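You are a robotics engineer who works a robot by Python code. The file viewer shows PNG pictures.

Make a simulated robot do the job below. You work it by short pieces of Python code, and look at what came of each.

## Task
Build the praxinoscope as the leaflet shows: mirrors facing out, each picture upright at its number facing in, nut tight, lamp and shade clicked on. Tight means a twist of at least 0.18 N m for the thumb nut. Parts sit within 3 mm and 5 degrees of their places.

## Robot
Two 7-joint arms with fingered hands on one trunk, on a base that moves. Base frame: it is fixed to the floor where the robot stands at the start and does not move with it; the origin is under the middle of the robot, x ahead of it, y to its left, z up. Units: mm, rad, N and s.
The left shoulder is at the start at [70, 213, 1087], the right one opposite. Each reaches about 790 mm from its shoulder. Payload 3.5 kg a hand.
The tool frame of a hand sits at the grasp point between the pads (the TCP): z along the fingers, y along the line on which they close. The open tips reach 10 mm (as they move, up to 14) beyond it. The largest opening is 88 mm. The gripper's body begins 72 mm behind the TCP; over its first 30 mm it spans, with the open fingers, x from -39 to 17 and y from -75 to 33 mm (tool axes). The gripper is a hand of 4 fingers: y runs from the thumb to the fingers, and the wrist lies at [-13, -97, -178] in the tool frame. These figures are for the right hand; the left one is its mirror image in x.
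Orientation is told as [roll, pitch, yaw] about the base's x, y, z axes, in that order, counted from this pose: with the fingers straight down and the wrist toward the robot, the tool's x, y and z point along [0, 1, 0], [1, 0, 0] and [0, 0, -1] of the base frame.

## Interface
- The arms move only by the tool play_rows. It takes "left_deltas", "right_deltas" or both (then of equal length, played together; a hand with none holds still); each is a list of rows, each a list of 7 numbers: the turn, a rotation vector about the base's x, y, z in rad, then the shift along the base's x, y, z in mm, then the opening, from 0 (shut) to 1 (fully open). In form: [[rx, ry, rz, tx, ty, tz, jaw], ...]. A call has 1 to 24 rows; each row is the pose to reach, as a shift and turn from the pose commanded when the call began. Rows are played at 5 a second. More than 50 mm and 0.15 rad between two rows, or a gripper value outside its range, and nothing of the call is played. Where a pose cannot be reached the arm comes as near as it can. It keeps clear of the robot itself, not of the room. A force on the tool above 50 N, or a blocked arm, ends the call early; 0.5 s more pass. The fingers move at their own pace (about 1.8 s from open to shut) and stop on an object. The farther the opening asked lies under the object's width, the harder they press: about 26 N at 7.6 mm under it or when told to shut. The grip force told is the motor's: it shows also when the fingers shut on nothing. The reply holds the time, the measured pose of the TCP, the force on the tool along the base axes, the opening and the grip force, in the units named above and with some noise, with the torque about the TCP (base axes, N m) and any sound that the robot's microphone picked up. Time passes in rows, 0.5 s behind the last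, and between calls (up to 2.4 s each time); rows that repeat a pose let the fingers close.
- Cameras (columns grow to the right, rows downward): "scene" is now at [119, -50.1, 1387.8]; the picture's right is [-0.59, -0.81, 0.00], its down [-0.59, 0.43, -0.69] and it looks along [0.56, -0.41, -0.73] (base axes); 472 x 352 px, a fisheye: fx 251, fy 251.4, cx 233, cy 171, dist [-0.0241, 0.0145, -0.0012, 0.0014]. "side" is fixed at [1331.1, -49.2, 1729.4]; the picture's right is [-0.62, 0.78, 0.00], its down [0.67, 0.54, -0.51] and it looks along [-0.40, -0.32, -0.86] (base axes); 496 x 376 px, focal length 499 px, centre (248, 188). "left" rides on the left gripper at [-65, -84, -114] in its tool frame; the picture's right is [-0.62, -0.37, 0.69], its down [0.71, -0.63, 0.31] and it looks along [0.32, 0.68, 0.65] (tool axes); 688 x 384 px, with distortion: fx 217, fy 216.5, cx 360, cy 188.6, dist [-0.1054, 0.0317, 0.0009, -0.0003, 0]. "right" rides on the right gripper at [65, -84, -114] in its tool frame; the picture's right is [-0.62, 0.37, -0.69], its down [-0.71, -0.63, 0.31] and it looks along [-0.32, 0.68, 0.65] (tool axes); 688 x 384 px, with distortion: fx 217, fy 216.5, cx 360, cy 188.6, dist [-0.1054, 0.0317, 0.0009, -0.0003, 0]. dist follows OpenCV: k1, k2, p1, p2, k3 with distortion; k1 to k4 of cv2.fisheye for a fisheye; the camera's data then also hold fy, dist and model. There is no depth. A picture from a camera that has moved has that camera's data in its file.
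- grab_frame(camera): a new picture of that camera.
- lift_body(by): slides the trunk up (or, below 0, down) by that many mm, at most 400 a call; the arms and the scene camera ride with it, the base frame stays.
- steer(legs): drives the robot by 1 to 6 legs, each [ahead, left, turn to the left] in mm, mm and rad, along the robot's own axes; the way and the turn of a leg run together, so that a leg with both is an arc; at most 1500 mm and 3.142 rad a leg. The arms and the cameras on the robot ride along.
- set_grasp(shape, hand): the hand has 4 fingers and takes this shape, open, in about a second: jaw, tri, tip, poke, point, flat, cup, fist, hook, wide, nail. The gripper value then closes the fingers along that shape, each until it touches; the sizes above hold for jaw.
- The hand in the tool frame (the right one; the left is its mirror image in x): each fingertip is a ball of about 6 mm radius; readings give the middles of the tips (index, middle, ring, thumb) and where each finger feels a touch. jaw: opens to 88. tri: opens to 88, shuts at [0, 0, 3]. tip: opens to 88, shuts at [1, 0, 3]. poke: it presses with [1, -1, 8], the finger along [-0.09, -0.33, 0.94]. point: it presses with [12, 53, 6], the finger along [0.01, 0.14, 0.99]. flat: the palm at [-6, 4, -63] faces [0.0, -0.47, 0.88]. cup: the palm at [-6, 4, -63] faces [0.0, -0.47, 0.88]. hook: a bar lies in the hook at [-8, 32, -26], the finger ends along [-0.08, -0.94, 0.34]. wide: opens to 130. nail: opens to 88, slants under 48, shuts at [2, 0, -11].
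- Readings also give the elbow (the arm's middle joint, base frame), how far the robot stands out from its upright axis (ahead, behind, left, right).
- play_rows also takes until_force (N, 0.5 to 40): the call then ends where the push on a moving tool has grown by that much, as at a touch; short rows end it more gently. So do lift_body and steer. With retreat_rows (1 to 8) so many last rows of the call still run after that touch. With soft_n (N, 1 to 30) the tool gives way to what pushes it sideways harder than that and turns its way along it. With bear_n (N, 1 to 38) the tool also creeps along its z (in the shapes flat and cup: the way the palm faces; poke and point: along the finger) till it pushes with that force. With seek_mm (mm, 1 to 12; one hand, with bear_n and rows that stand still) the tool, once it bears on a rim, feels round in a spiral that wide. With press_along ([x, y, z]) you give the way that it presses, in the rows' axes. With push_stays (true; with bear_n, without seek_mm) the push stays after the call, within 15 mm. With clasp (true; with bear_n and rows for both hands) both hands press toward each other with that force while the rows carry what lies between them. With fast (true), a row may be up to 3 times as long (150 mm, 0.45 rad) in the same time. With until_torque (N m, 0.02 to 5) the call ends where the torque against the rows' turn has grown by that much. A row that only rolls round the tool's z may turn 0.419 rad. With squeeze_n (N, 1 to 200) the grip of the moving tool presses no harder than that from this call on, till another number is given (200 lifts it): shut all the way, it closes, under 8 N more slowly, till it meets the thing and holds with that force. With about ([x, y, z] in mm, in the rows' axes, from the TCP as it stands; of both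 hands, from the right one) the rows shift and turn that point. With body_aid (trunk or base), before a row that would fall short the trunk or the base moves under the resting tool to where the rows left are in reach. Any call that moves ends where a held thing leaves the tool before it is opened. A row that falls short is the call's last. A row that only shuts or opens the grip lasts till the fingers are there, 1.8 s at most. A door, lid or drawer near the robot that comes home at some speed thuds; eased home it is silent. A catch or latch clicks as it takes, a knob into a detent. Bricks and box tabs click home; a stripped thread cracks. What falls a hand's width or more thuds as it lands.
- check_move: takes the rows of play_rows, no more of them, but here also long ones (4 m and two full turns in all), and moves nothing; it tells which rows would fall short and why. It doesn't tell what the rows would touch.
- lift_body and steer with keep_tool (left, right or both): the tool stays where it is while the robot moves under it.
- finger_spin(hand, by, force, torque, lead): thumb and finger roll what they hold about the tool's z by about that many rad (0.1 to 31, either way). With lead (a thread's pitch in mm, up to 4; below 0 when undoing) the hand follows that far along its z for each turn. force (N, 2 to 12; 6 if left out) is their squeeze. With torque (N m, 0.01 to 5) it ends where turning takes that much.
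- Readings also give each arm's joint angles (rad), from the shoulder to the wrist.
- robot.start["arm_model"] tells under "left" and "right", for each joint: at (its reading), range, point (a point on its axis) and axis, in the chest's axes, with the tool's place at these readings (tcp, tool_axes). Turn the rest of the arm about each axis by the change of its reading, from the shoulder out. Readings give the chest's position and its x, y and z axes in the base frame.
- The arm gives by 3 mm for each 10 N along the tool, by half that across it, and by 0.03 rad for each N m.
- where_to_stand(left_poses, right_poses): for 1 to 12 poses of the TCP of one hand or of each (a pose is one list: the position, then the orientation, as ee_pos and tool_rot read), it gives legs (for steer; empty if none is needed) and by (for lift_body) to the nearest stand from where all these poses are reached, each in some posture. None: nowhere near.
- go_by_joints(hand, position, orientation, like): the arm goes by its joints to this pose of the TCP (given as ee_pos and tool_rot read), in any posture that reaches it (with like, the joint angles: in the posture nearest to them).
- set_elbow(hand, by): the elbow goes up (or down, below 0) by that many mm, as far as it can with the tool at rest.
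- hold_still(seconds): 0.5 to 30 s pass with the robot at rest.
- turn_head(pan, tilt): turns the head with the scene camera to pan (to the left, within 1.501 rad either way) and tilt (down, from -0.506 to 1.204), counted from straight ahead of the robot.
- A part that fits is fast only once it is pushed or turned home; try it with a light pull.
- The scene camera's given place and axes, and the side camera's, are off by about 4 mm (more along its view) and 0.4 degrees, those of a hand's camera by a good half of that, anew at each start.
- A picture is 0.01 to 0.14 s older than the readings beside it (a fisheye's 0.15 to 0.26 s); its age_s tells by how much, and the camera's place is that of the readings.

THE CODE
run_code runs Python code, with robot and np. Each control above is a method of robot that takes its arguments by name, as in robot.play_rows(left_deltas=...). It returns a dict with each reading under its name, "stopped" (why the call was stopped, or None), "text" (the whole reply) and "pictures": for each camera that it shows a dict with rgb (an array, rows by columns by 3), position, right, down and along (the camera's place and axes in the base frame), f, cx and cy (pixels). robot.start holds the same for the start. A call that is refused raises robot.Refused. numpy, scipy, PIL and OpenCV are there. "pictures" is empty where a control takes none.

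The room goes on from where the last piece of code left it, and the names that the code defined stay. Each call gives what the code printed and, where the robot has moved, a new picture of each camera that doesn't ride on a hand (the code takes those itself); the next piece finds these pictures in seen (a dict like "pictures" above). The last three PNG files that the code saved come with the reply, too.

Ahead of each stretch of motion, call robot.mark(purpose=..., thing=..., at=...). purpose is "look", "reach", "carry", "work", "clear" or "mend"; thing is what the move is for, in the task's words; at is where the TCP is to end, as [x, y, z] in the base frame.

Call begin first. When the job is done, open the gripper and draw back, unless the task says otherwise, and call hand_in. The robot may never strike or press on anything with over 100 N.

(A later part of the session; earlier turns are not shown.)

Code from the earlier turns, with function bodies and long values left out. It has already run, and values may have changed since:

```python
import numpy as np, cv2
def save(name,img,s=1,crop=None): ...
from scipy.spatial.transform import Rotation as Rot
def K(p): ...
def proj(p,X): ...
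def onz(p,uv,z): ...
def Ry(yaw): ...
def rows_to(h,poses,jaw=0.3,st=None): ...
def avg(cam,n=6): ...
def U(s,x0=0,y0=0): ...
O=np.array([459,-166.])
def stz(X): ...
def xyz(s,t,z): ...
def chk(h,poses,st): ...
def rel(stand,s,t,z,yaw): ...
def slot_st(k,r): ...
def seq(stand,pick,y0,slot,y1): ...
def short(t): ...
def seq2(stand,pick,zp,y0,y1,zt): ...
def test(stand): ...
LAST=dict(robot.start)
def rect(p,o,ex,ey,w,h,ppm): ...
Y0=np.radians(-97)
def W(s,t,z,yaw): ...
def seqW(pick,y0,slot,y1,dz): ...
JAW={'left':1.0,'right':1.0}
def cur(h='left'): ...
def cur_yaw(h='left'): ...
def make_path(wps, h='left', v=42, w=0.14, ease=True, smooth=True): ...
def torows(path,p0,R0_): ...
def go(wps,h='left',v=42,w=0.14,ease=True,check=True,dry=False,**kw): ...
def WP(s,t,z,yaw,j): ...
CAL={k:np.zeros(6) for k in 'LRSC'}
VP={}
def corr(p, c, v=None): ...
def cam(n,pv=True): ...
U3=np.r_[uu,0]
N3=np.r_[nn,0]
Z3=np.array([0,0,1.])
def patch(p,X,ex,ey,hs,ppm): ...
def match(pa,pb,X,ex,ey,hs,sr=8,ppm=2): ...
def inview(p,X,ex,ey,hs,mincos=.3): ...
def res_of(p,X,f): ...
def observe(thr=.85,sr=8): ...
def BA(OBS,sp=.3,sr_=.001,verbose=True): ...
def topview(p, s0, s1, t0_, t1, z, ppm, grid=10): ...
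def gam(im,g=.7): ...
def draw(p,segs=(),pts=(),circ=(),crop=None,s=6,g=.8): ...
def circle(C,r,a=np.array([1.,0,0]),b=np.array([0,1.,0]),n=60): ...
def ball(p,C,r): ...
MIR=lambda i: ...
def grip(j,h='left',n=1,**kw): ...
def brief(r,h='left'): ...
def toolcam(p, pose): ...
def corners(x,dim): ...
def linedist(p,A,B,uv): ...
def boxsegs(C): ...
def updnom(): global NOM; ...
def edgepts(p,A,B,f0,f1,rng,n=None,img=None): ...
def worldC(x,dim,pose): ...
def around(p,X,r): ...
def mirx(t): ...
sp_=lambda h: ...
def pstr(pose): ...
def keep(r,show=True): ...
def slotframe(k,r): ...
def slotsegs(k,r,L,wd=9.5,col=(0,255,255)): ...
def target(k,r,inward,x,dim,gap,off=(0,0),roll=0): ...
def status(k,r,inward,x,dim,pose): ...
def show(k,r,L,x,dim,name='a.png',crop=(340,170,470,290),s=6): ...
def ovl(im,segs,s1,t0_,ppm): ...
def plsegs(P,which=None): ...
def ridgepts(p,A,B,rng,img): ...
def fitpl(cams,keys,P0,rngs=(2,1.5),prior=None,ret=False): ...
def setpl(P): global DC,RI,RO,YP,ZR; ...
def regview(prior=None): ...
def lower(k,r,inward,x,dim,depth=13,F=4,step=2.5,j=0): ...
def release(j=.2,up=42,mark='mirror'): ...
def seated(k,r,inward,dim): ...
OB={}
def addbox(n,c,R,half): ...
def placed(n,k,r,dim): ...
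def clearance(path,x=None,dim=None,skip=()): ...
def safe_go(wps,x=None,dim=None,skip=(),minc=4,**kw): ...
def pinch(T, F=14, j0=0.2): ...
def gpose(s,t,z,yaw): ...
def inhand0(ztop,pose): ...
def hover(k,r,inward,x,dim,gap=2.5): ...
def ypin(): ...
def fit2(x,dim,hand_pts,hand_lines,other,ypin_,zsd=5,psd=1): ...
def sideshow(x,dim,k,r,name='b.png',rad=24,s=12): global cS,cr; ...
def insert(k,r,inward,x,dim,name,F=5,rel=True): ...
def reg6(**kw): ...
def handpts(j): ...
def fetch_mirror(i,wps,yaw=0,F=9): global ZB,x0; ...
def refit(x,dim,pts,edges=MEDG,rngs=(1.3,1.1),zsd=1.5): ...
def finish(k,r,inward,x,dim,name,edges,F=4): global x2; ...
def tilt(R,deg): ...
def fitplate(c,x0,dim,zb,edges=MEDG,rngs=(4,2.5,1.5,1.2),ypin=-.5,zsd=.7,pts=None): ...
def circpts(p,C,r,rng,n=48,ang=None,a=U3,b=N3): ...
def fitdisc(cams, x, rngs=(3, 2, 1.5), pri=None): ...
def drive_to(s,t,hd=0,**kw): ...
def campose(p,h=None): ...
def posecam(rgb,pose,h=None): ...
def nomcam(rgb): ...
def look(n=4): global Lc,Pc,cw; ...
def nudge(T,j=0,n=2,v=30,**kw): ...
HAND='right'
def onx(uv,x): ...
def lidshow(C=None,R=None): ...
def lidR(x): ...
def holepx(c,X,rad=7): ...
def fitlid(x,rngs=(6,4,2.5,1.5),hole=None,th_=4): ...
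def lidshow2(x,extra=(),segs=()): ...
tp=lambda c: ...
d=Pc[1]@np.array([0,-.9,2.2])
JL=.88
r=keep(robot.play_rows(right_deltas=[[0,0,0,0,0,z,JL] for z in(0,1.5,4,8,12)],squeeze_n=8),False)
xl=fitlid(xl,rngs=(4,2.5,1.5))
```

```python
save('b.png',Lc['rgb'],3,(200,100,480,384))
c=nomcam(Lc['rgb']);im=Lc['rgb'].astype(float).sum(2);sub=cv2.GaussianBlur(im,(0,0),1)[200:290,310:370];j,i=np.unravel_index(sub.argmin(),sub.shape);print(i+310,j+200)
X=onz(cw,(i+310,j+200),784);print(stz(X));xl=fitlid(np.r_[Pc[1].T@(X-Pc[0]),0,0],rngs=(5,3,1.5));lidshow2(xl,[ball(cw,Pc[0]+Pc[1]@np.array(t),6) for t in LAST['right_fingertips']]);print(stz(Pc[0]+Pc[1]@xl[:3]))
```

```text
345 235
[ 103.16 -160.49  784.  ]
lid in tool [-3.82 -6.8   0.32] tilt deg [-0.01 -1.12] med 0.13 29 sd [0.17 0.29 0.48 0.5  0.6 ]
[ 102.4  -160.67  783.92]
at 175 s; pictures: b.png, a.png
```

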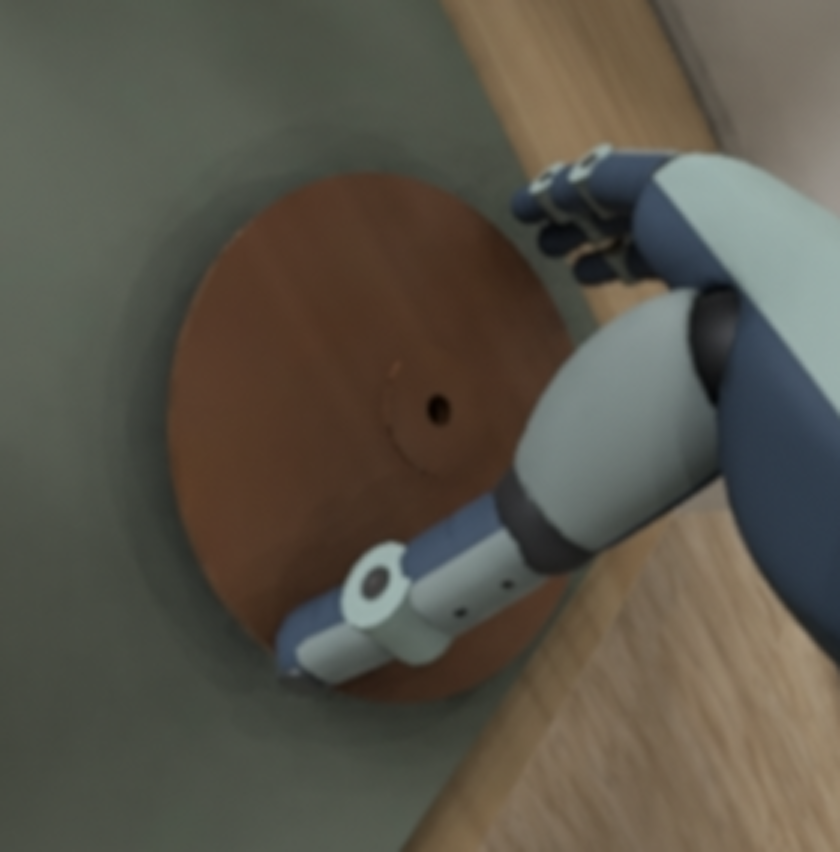

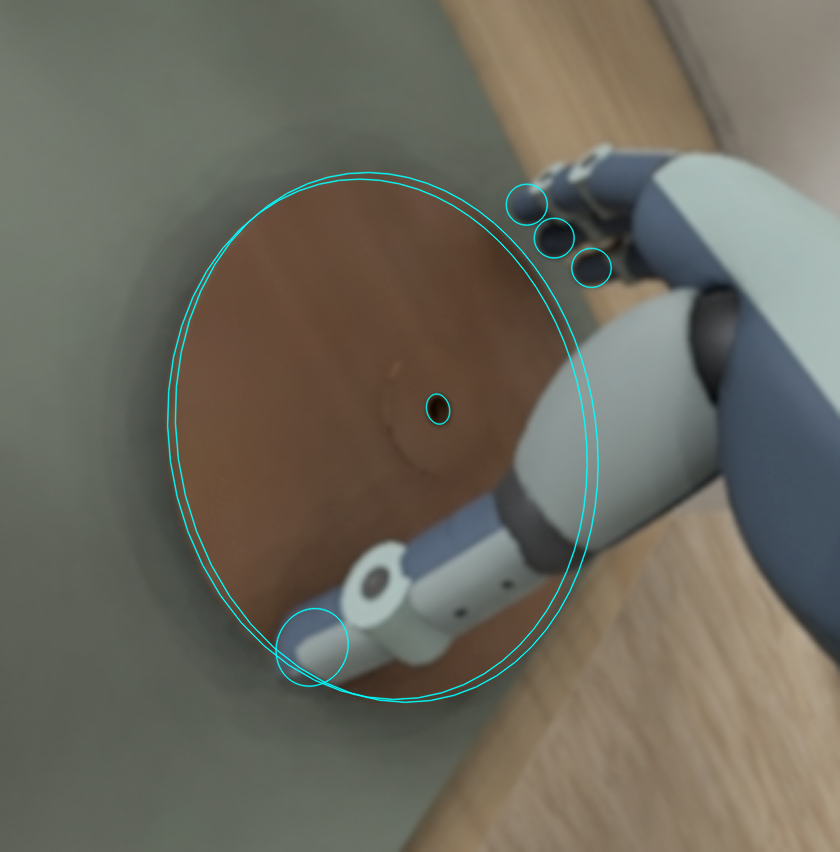

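```python
LS=stz(Pc[0]+Pc[1]@xl[:3]);LS[2]=784.2;print(LS)
def rotx(R,deg):return R@Rot.from_rotvec([np.radians(deg),0,0]).as_matrix()
def claspposes(c,ang=0,gapR=0,gapL=0,rollR=12,leanL=2,tipsR=((3,32,2.5),(0,-32,2)),tipL=(-12,53,6),zb=-6.7):
    # c: middle of the lid's top face (base frame); ang turns the whole arrangement about it
    Rz=Ry(Y0+np.radians(ang));ex_=Rz[:,0]
    RR=tilt(Rz,rollR);a,b=[RR@np.array(t,float) for t in tipsR];m=(a+b)/2;hd=np.linalg.norm((a-b)[:2])/2
    e=np.cross(Z3,a-b);e[2]=0;e/=np.linalg.norm(e);e*=np.sign(e@ex_)
    pR=c+zb*Z3-e*(np.sqrt(65.3**2-hd**2)+gapR)-m
    RL=rotx(Ry(Y0+np.radians(ang-90)),-leanL);pL=c+zb*Z3+e*(65.3+gapL)-RL@np.array(tipL,float)
    return (pR,RR),(pL,RL)
TR_,TL_=claspposes(xyz(*LS))
for T,wr in((TR_,[-13,-97,-178]),(TL_,[13,-97,-178])):print(stz(T[0]),'wrist',stz(T[0]+T[1]@wr),'z axis',stz(np.r_[O,0]+T[1][:,2]))
print('finger dir',stz(np.r_[O,0]+TL_[1]@[0,.14,.99]))
for sb in(460,430,400):
    ds=sb-592.8;o=-ds*U3
    print(sb,short(chk('left',[W(600-ds,-100,950,-60),(TL_[0]+o+[0,0,120],TL_[1]),(TL_[0]+o,TL_[1])],LAST)),short(chk('right',[(TR_[0]+o+[0,0,60],TR_[1]),(TR_[0]+o,TR_[1])],LAST)))
for ang in(0,20,40):
    A,B=claspposes(xyz(789,-167,915),ang);A2,B2=claspposes(xyz(789,-167,879),ang);A1,B1=claspposes(xyz(255,-160,915),0)
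    print(ang,short(chk('left',[W(700,-100,950,-60),B,B2],LAST)),short(chk('right',[A1,A,A2],LAST)),'left wrist',stz(B2[0]+B2[1]@[13,-97,-178]))
```

```text
[ 102.4  -160.67  784.2 ]
[  43.63 -163.37  779.39] wrist [ -6.09 -66.37 950.8 ] z axis [ 0.21  0.   -0.98]
[ 220.81 -169.57  781.65] wrist [ 323.96 -182.57  956.15] z axis [-0.03  0.   -1.  ]
finger dir [-0.17  0.   -0.98]
460 row 2, 3 (row 2: joint 2 at its end (1 is at the shoulder) ok
430 ok ok
400 ok ok
0 ok ok left wrist [1010.56 -188.9  1050.95]
20 ok ok left wrist [1004.69 -111.81 1050.95]
40 ok ok left wrist [ 972.8   -41.37 1050.95]
at 175 s; pictures: scene, side
```

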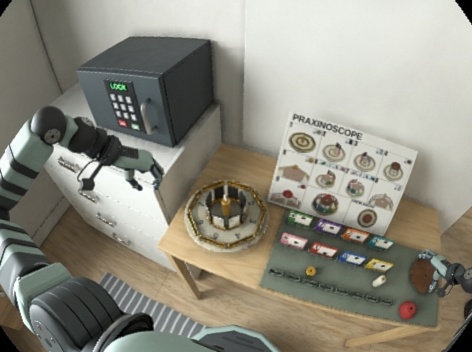

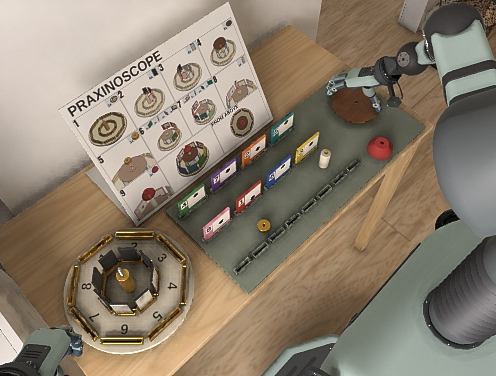

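```python
ANG=35
TR_,TL_=claspposes(xyz(*LS),ANG)
g=np.array(np.meshgrid(np.linspace(-23,39,7),np.linspace(-44,58,11),np.linspace(-109,-10,11))).reshape(3,-1).T
P=TL_[0]+g@TL_[1].T
print({n:round(float(np.linalg.norm(np.maximum(np.abs((P-c)@Rb)-h,0),axis=1).min()),1) for n,(c,Rb,h) in OB.items() if n in('p3','p5','lamp','shade')},stz(TL_[0]),stz(TL_[0]+TL_[1]@[13,-97,-178]))
for sb,tb in((430,330),(405,330)):
    ds=sb-592.8;o=-ds*U3-(tb-325.3)*N3
    print(sb,short(chk('left',[W(600-ds,-100,950,-60),(TL_[0]+o+[0,0,120],TL_[1]),(TL_[0]+o,TL_[1])],LAST)),short(chk('right',[(TR_[0]+o+[0,0,60],TR_[1]),(TR_[0]+o,TR_[1])],LAST)))
```

```text
{'p5': 97.5, 'p3': 33.5, 'lamp': 13.0, 'shade': 14.8} [ 204.5  -100.05  781.65] [296.45 -51.53 956.15]
430 ok ok
405 ok ok
at 175 s; pictures: scene, side
```

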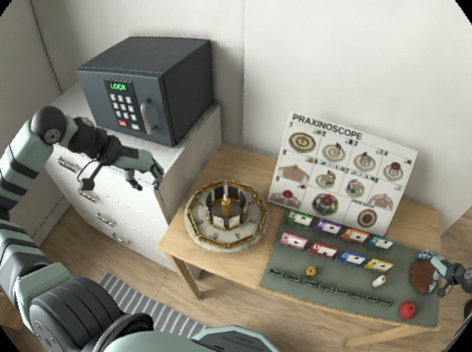

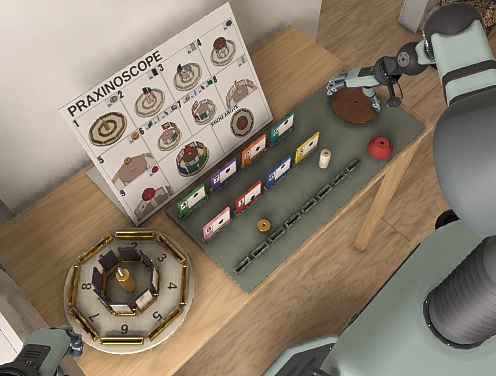

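```python
robot.mark(purpose='mend',thing='lid',at=list(map(float,TR_[0])))
p,R=cur('right');go([(p+[0,0,25],R,.9),(TR_[0]+[0,0,50]-6*U3,TR_[1],.62)],h='right')
keep(robot.set_grasp(shape='tip',hand='right'),False);JAW['right']=1
keep(robot.set_grasp(shape='point',hand='left'),False);JAW['left']=1
r=drive_to(418,332,keep_tool='right');brief(r,'left');brief(r,'right');print(r['left_fingertips'],r['right_fingertips'])
```

```text
CHECK 5 right hand would fall short: row 5 (row 5: the arm is stretched; short by 5.0 mm and 0.017 rad; the last pose is in reach with the trunk moved by -50.0 mm; with body_aid the robot looks for a place from which the rows are in reach)
Traceback (most recent call last):
  File "code90", line 3, in <module>
    p,R=cur('right');go([(p+[0,0,25],R,.9),(TR_[0]+[0,0,50]-6*U3,TR_[1],.62)],h='right')
                     ~~^^^^^^^^^^^^^^^^^^^^^^^^^^^^^^^^^^^^^^^^^^^^^^^^^^^^^^^^^^^^^^^^^
  File "code21", line 52, in go
    if not dry: raise RuntimeError('path falls short')
                ^^^^^^^^^^^^^^^^^^^^^^^^^^^^^^^^^^^^^^
RuntimeError: path falls short
at 175 s; pictures: scene, side
```

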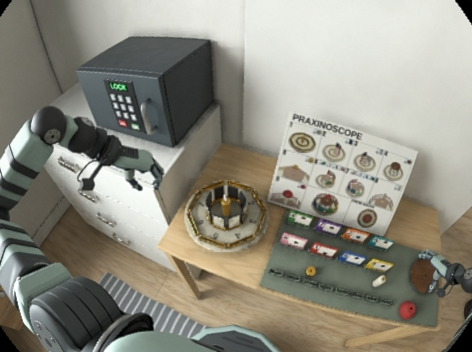

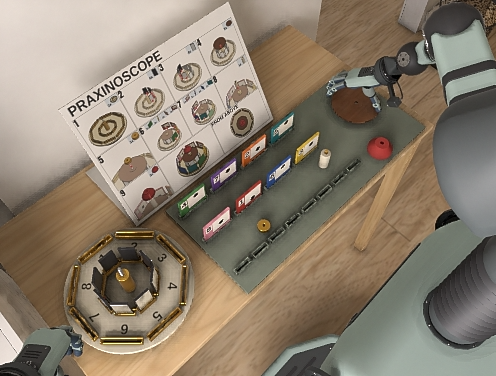

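```python
p,R=cur('right');go([(p+[0,0,30],R,.88),(xyz(170,-180,850),Ry(Y0+np.radians(28)),.88)],h='right')
keep(robot.set_grasp(shape='tip',hand='right'),False);JAW['right']=1
keep(robot.set_grasp(shape='point',hand='left'),False);JAW['left']=1
r=drive_to(418,332);brief(r,'left');brief(r,'right');print(r['left_fingertips'],r['right_fingertips'])
```

```text
t=176.2 stz=[ 170.17 -178.89  849.6 ] rp=(-3,3) yaw=28.0 F=[0.8, -0.3, -0.7] T=[0.04, -0.01, 0.02] w=114.2 g=0.0 zc=1147.0
base [418.45 332.07   0.  ] 1.4879355516917627
t=180.7 stz=[ 756.66  -46.94 1002.7 ] rp=(6,3) yaw=-49.9 F=[0.2, 0.2, 0.3] T=[0.03, -0.04, -0.01] w=80.6 g=0.1 zc=1147.6
t=180.7 stz=[  -7.32 -172.58  848.9 ] rp=(3,0) yaw=28.0 F=[0.0, 0.5, 0.1] T=[0.01, 0.0, 0.02] w=81.9 g=0.0 zc=1147.6
[[-11.5, 52.5, 0.2], [8.1, -5.7, -47.8], [20.7, -7.7, -53.3], [-15.5, 26.0, -23.4]] [[-0.1, 49.5, 2.6], [-8.2, -3.1, -39.7], [-20.5, -5.9, -45.7], [-0.2, -49.8, 0.8]]
at 181 s; pictures: scene, side
```

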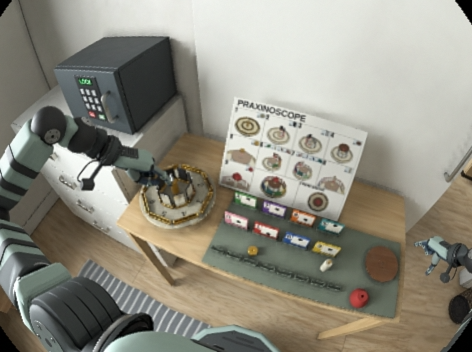

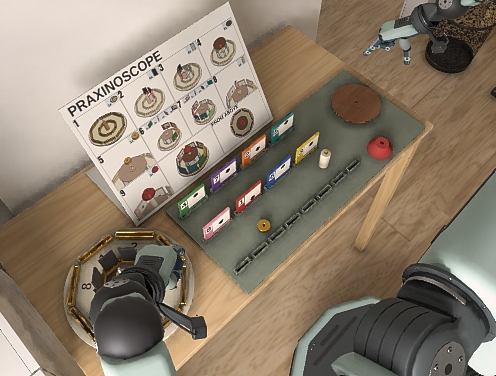

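```python
def resample(path,start,n):
    pts=[start]+path;out=[]
    for t in np.linspace(0,len(path),n+1)[1:]:
        i=min(int(np.floor(t)),len(path)-1);f=t-i;a,b=pts[i],pts[i+1]
        out.append((a[0]+f*(b[0]-a[0]),Rot.from_rotvec(Rot.from_matrix(b[1]@a[1].T).as_rotvec()*f).as_matrix()@a[1],a[2]+f*(b[2]-a[2])))
    return out
def go2(wl,wr,v=42,w=.14,ease=True,check=True,**kw):
    pl=make_path(wl,'left',v,w,ease);pr=make_path(wr,'right',v,w,ease);n=max(len(pl),len(pr));assert n<=24,n
    pl=resample(pl,(*cur('left'),JAW['left']),n);pr=resample(pr,(*cur('right'),JAW['right']),n)
    a=dict(left_deltas=torows(pl,*cur('left')),right_deltas=torows(pr,*cur('right')))
    if check:
        t=robot.check_move(**a)['text']
        if 'short' in t:print(t);raise RuntimeError('short')
    r=keep(robot.play_rows(**a,**kw),False);JAW['left']=pl[-1][2];JAW['right']=pr[-1][2];brief(r,'left');brief(r,'right');return r
JR=.6;TIPL=(-11.5,52.5,.2);TIPSR=((0,32.4,2.8),(0,-32.4,1.8))
TR_,TL_=claspposes(xyz(*LS),ANG,7,7,tipsR=TIPSR,tipL=TIPL)
robot.mark(purpose='reach',thing='lid',at=list(map(float,TR_[0])))
go2([(xyz(420,-70,930),TL_[1],1),(TL_[0]+[0,0,95]+10*U3,TL_[1],1),(TL_[0]+[0,0,28],TL_[1],1)],[(TR_[0]+[0,0,28],TR_[1],JR)])
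print(LAST['left_fingertips'],LAST['right_fingertips'])
def look2(n=5):
    global PP,CW,HAND
    PP={};CW={}
    for h in('left','right'):
        HAND=h;look(n);PP[h]=Pc;CW[h]=cw
def tips(h):return [PP[h][0]+PP[h][1]@np.array(t) for t in LAST[h+'_fingertips']]
def show2(C,R=np.eye(3),extra=(),segs=(),s=2.6):
    ims=[]
    for h in('left','right'):
        c=CW[h];u_,v_=np.round(proj(c,C)).astype(int);u_=int(np.clip(u_,150,538));v_=int(np.clip(v_,130,254))
        ims.append(draw(c,segs=segs,circ=[circle(C,59.8,R[:,0],R[:,1]),circle(C,3.5,R[:,0],R[:,1])]+[ball(c,t,6) for t in(tips('left')[0],tips('right')[0],tips('right')[3])]+list(extra),crop=(u_-150,v_-130,u_+150,v_+130),s=s))
    save('a.png',np.hstack(ims))
look2();show2(xyz(*LS))
```

```text
t=185.5 stz=[213.21 -98.65 802.8 ] rp=(0,-30) yaw=-54.7 F=[-0.7, -0.6, -0.2] T=[0.01, -0.01, 0.0] w=80.6 g=0.1 zc=1144.8
t=185.5 stz=[  50.03 -197.37  807.5 ] rp=(208,3) yaw=34.9 F=[0.6, -0.3, 0.0] T=[0.0, 0.01, -0.01] w=53.9 g=0.1 zc=1144.8
[[-11.5, 52.5, 0.2], [8.1, -5.7, -47.8], [20.7, -7.7, -53.3], [-15.5, 26.0, -23.4]] [[-0.6, 31.8, 4.2], [-8.1, -2.7, -39.8], [-20.3, -5.8, -45.9], [-0.5, -32.9, 3.1]]
pose stz=[213.13 -97.31 802.22] rp=(-1,-30) yaw=-54.7
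pose stz=[  49.66 -196.79  808.07] rp=(208,2) yaw=34.9
at 186 s; pictures: scene, side, a.png
```

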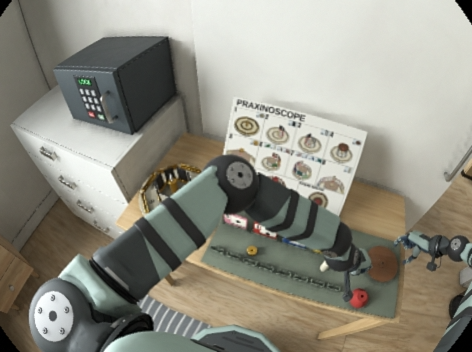

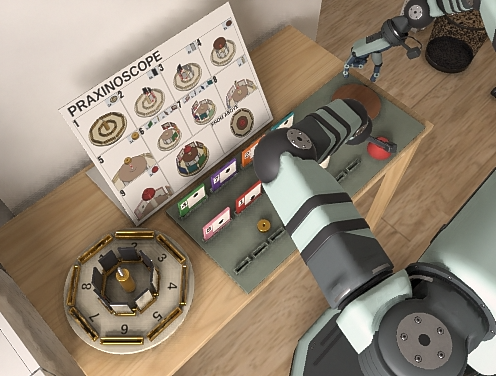

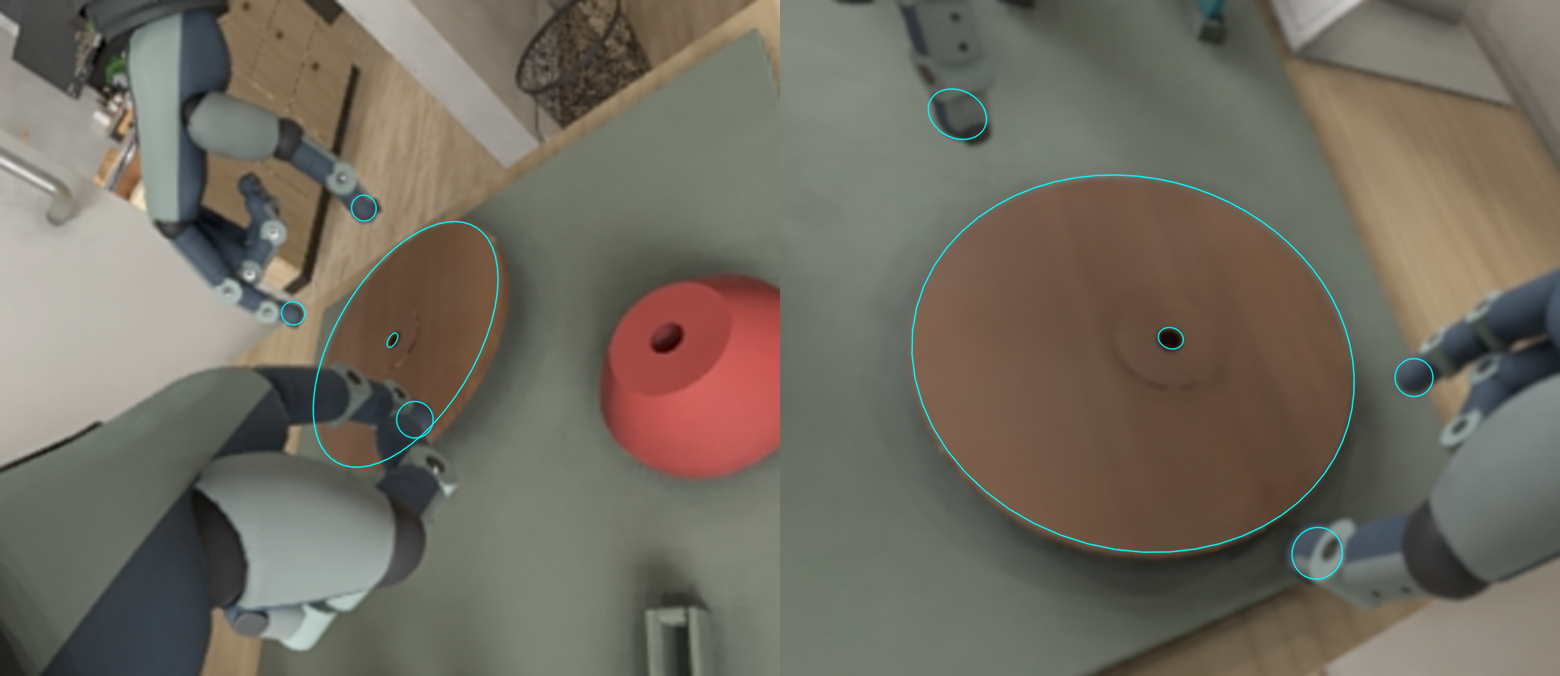

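```python
ims=[];ppm=6
for cc,h,x_ in((CW['left'],'left',-11.5),(corr(avg('scene'),CAL['C']),'left',-11.5),(CW['left'],'right',0)):
    y0,w_=(0,80) if h=='left' else(-50,100)
    im=gam(rect(toolcam(cc,PP[h]),[x_,y0,-70],[0,1,0],[0,0,1],w_,90,ppm)).copy()
    for y in range(y0,y0+w_,10):
        cv2.putText(im,str(y),((y-y0)*ppm,12),0,.4,(255,255,0),1)
        for z in range(-60,20,10):cv2.circle(im,((y-y0)*ppm,(z+70)*ppm),1,(0,255,255),-1)
    for t in(LAST[h+'_fingertips'][0],LAST[h+'_fingertips'][3]):cv2.circle(im,(int((t[1]-y0)*ppm),int((t[2]+70)*ppm)),6*ppm,(0,255,255),1)
    ims.append(im);print(toolcam(cc,PP[h])['position'])
save('a.png',np.hstack(ims))
```

```text
[ -64.4   -84.89 -113.14]
[-105.34 -338.28 -647.18]
[294.37 -53.11 -44.81]
at 186 s; pictures: a.png
```

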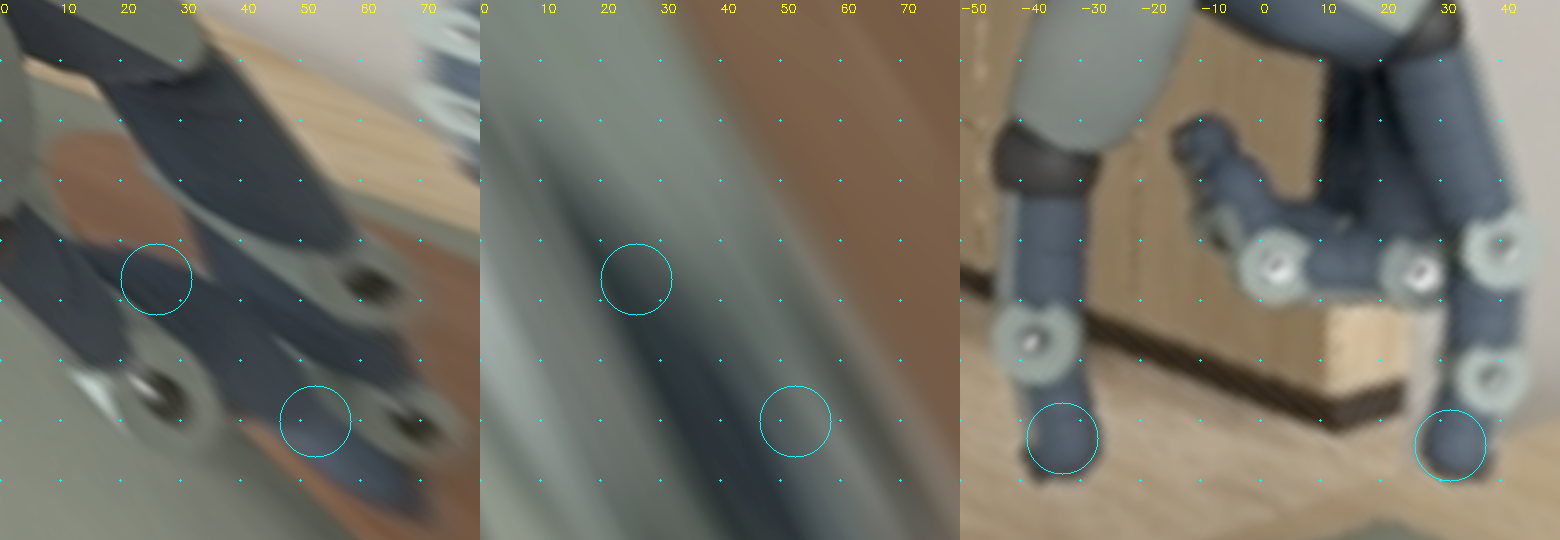

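```python
JR=.7;TIPSR=((-.6,36.3,3.8),(-.5,-37.2,2.8))
CP=lambda c,g,ang=ANG:claspposes(c,ang,g,g,rollR=3,leanL=-5,tipsR=TIPSR,tipL=TIPL)
TR_,TL_=CP(xyz(*LS),3)
def rel2(h,T):
    p,R=cur(h);return p+T[0]-PP[h][0],T[1]@PP[h][1].T@R
a,b=rel2('left',TL_),rel2('right',TR_)
go2([(a[0]+[0,0,14]+2*U3,a[1],1),(*a,1)],[(b[0]+[0,0,14]-2*U3,b[1],JR),(*b,JR)],v=9,w=.06)
look2();show2(xyz(*LS))
def digits(C):
    for n,t in(('L index',tips('left')[0]),('R index',tips('right')[0]),('R thumb',tips('right')[3])):
        d=stz(t)-stz(C);print(n,'gap %.1f  height %.1f  angle %.0f'%(np.hypot(d[0],d[1])-65.8,d[2],np.degrees(np.arctan2(d[1],d[0]))))
digits(xyz(*LS));print(LAST['right_fingertips'])
```

```text
t=187.2 stz=[ 207.19 -102.11  781.2 ] rp=(1,81) yaw=-55.1 F=[0.4, 0.5, 1.1] T=[0.03, 0.01, 0.0] w=80.6 g=0.0 zc=1144.8
t=187.2 stz=[  57.43 -193.64  781.  ] rp=(50,0) yaw=34.9 F=[-0.3, -0.6, -1.4] T=[0.01, 0.01, -0.03] w=63.7 g=0.1 zc=1144.8
pose stz=[ 207.97 -101.18  781.44] rp=(1,81) yaw=-55.1
pose stz=[  57.53 -193.72  781.29] rp=(50,-1) yaw=35.0
L index gap 2.5  height -7.2  angle 35
R index gap 0.2  height -7.1  angle -111
R thumb gap -0.4  height -6.3  angle -178
[[1.0, 35.8, 4.3], [-8.1, -2.7, -39.8], [-20.3, -5.8, -45.9], [0.5, -36.7, 3.4]]
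at 187 s; pictures: scene, side, a.png
```

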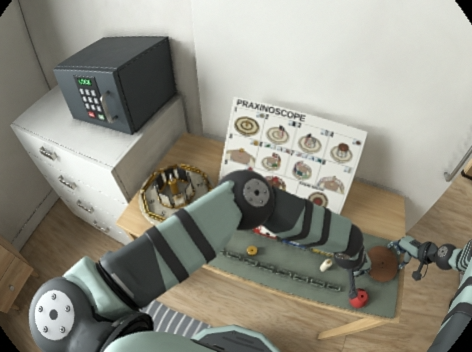

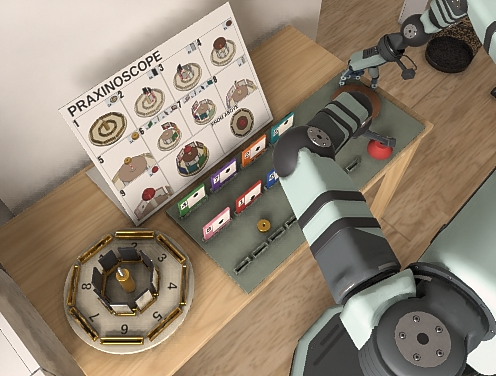

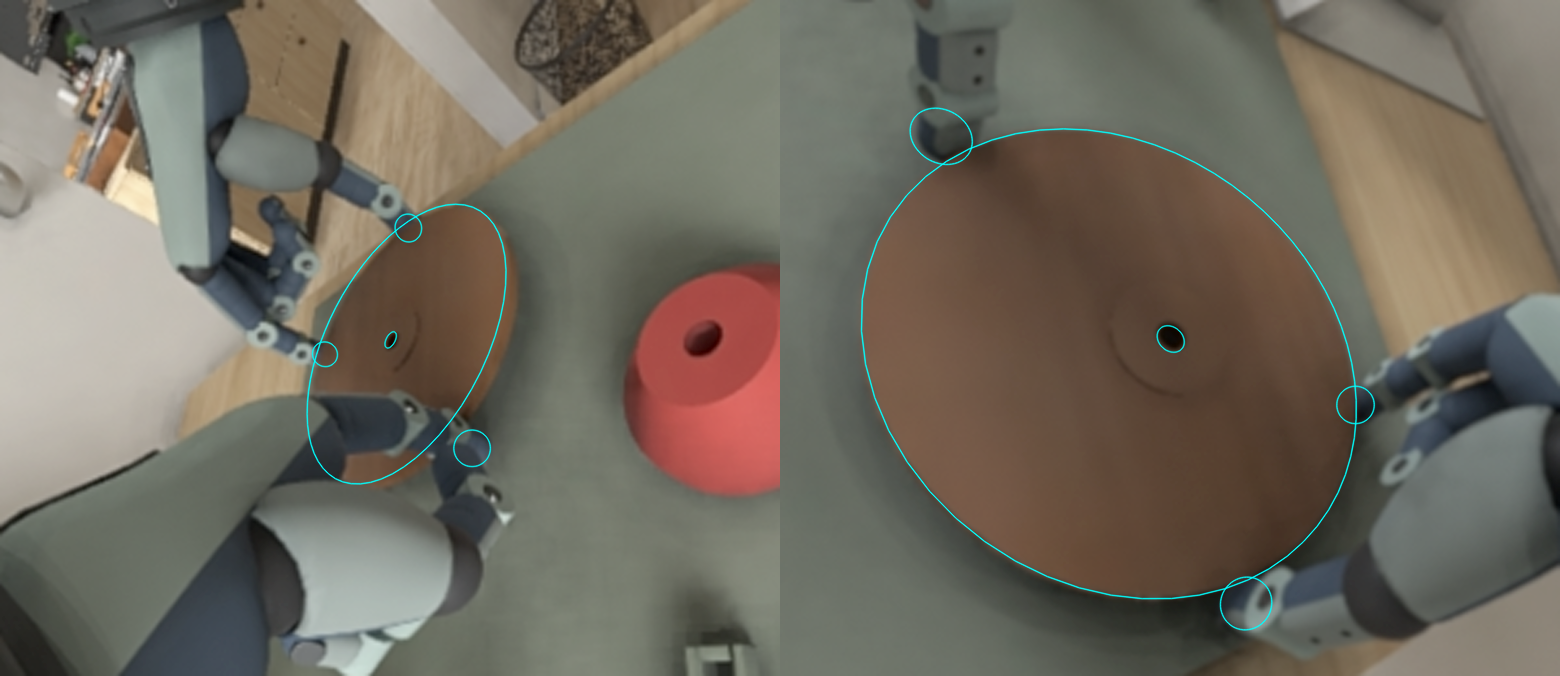

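```python
import inspect
look2()
print(LS, type(LS))
C=xyz(*LS)
digits(C)
show2(C)
S=corr(avg('side'),CAL['S'],VP['S0'])
Sc=corr(avg('scene'),CAL['C'])
from PIL import Image
save('b.png',np.array(Image.fromarray(S['rgb'].astype(np.uint8)).resize((1240,940),Image.BICUBIC)))
save('c.png',np.array(Image.fromarray(Sc['rgb'].astype(np.uint8)).resize((1180,880),Image.BICUBIC)))
print(TIPSR,TIPL,ANG,JR,JAW)
```

```text
pose stz=[ 207.97 -101.18  781.44] rp=(1,81) yaw=-55.1
pose stz=[  57.53 -193.72  781.29] rp=(50,-1) yaw=35.0
[ 102.4  -160.67  784.2 ] <class 'numpy.ndarray'>
L index gap 2.5  height -7.2  angle 35
R index gap 0.2  height -7.1  angle -111
R thumb gap -0.4  height -6.3  angle -178
((-0.6, 36.3, 3.8), (-0.5, -37.2, 2.8)) (-11.5, 52.5, 0.2) 35 0.7 {'left': np.float64(1.0), 'right': np.float64(0.7)}
at 187 s; pictures: a.png, b.png, c.png
```

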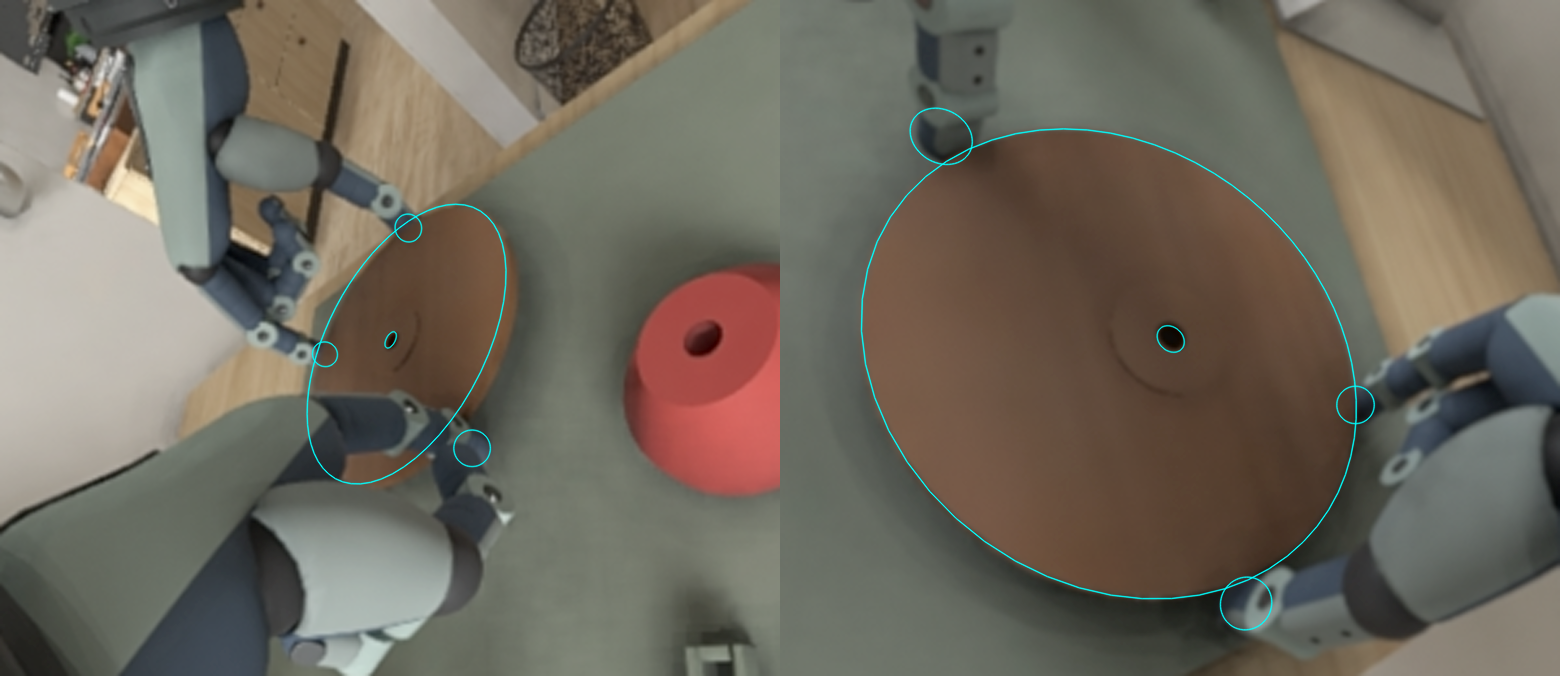

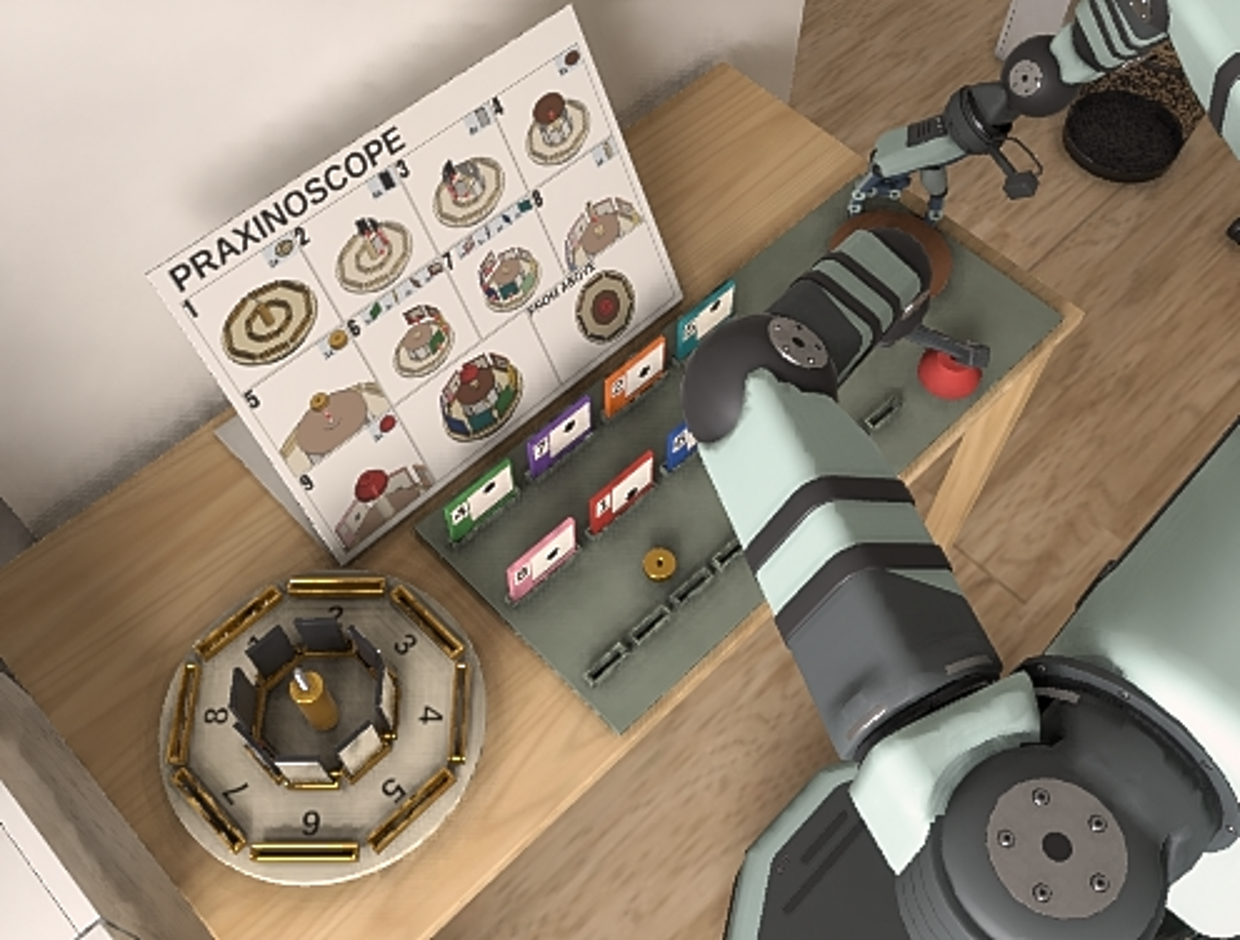

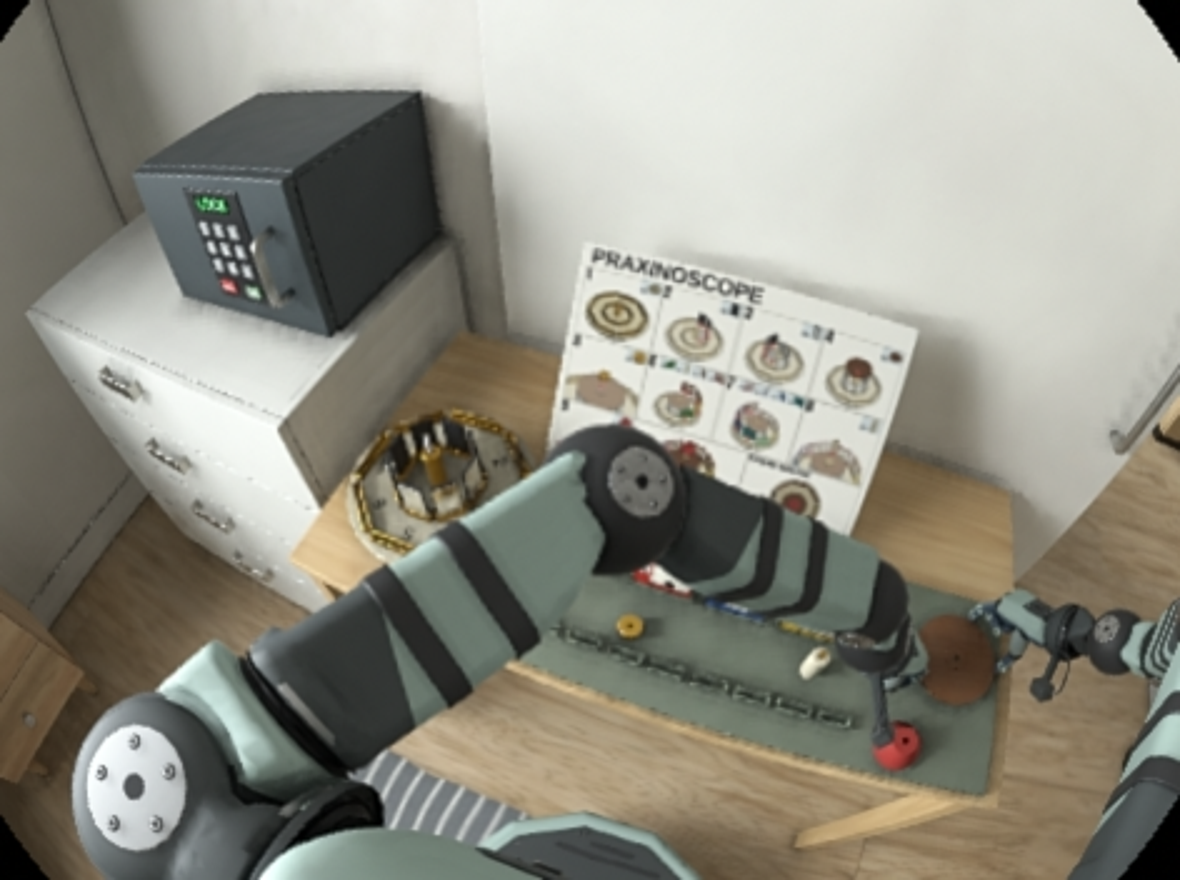

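```python
C=xyz(*LS)
pR,RR=cur('right');pL,RL=cur('left')
e=(tips('left')[0]-C);e[2]=0;e/=np.linalg.norm(e)
robot.mark(purpose='reach',thing='lid',at=(pL-2.5*e).tolist())
n=7
ld=[[0,0,0,*(-e*min(2.0,1.0*(i+1))),1.0] for i in range(n)]
rd=[[0,0,0,0,0,0,0.7] for i in range(n)]
r=keep(robot.play_rows(left_deltas=[[float(x) for x in a] for a in ld],right_deltas=rd,clasp=True,bear_n=4,about=(C-2*Z3-pR).tolist()),False)
brief(r,'left');brief(r,'right')
print(r['text'])
look2();digits(C);show2(C)
```

```text
t=189.1 stz=[ 202.57 -104.69  781.7 ] rp=(1,83) yaw=-55.2 F=[3.3, 2.2, -0.6] T=[-0.02, -0.05, -0.05] w=80.6 g=0.1 zc=1144.8
   > left_mean force: [2.42, 0.89, 0.1]
   > left_touch: [[-9.3, 55.8, -2.2], -, -, -]
   > right_mean force: [-2.59, -1.07, -0.15]
   > right_touch: [[3.2, 32.7, -2.5], -, -, [0.5, -32.5, -1.6]]
t=189.1 stz=[  61.25 -191.97  781.7 ] rp=(50,0) yaw=35.0 F=[-4.2, -1.4, 0.5] T=[0.03, 0.01, -0.01] w=56.5 g=1.3 zc=1144.8
   > left_mean force: [2.42, 0.89, 0.1]
   > left_touch: [[-9.3, 55.8, -2.2], -, -, -]
   > right_mean force: [-2.59, -1.07, -0.15]
   > right_touch: [[3.2, 32.7, -2.5], -, -, [0.5, -32.5, -1.6]]
time_s: 189.1
left_ee_pos: [647.3, -294.6, 781.7]
left_tool_rot: [0.001, 0.083, -2.656]
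left_contact_force: [3.3, 2.2, -0.6]
left_mean force: [2.42, 0.89, 0.1]
left_torque: [-0.02, -0.05, -0.05]
left_grip_width: 80.6
left_grasp_force: 0.1
left_shape: point
left_fingertips: [[-11.2, 49.9, 1.4], [8.1, -5.7, -47.8], [20.7, -7.7, -53.3], [-15.5, 26.0, -23.4]]
left_touch: [[-9.3, 55.8, -2.2], -, -, -]
left_joint angles: [1.562, -0.375, 1.044, 1.168, 0.62, 0.143, -0.955]
left_elbow: [958.6, -231.1, 1129.4]
right_ee_pos: [496.4, -364.0, 781.7]
right_tool_rot: [0.05, 0.0, -1.082]
right_contact_force: [-4.2, -1.4, 0.5]
right_mean force: [-2.59, -1.07, -0.15]
right_torque: [0.03, 0.01, -0.01]
right_grip_width: 56.5
right_grasp_force: 1.3
right_shape: tip
right_fingertips: [[-0.8, 34.3, 3.1], [-6.9, -2.6, -44.1], [-20.6, -5.1, -51.1], [-2.1, -34.7, 2.0]]
right_touch: [[3.2, 32.7, -2.5], -, -, [0.5, -32.5, -1.6]]
right_joint angles: [1.833, 0.408, -0.501, 1.379, -0.949, -0.016, -0.794]
right_elbow: [542.3, -188.2, 1190.0]
left joints allow a turn about the tool's z of: [0.524, -0.349]
right joints allow a turn about the tool's z of: [3.491, -0.698]
trunk travel left (down, up): [-711.0, 129.0]
robot x, y, heading: [914.7, 112.6, -1.667]
stands out: [560.0, 265.0, 279.0, 521.0]
chest position: [909.4, 106.0, 1144.8]
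chest axes: [[-0.0977, -0.9952, -0.0036], [0.9952, -0.0977, 0.0021], [-0.0025, -0.0034, 1.0]]
head pan, tilt: [0.351, 0.85]
pose stz=[ 202.96 -104.43  781.66] rp=(2,84) yaw=-55.1
pose stz=[  61.23 -191.15  781.8 ] rp=(49,-1) yaw=35.0
L index gap -0.7  height -8.1  angle 35
R index gap -2.9  height -5.5  angle -110
R thumb gap -3.0  height -4.5  angle -177
at 189 s; pictures: scene, side, a.png
```

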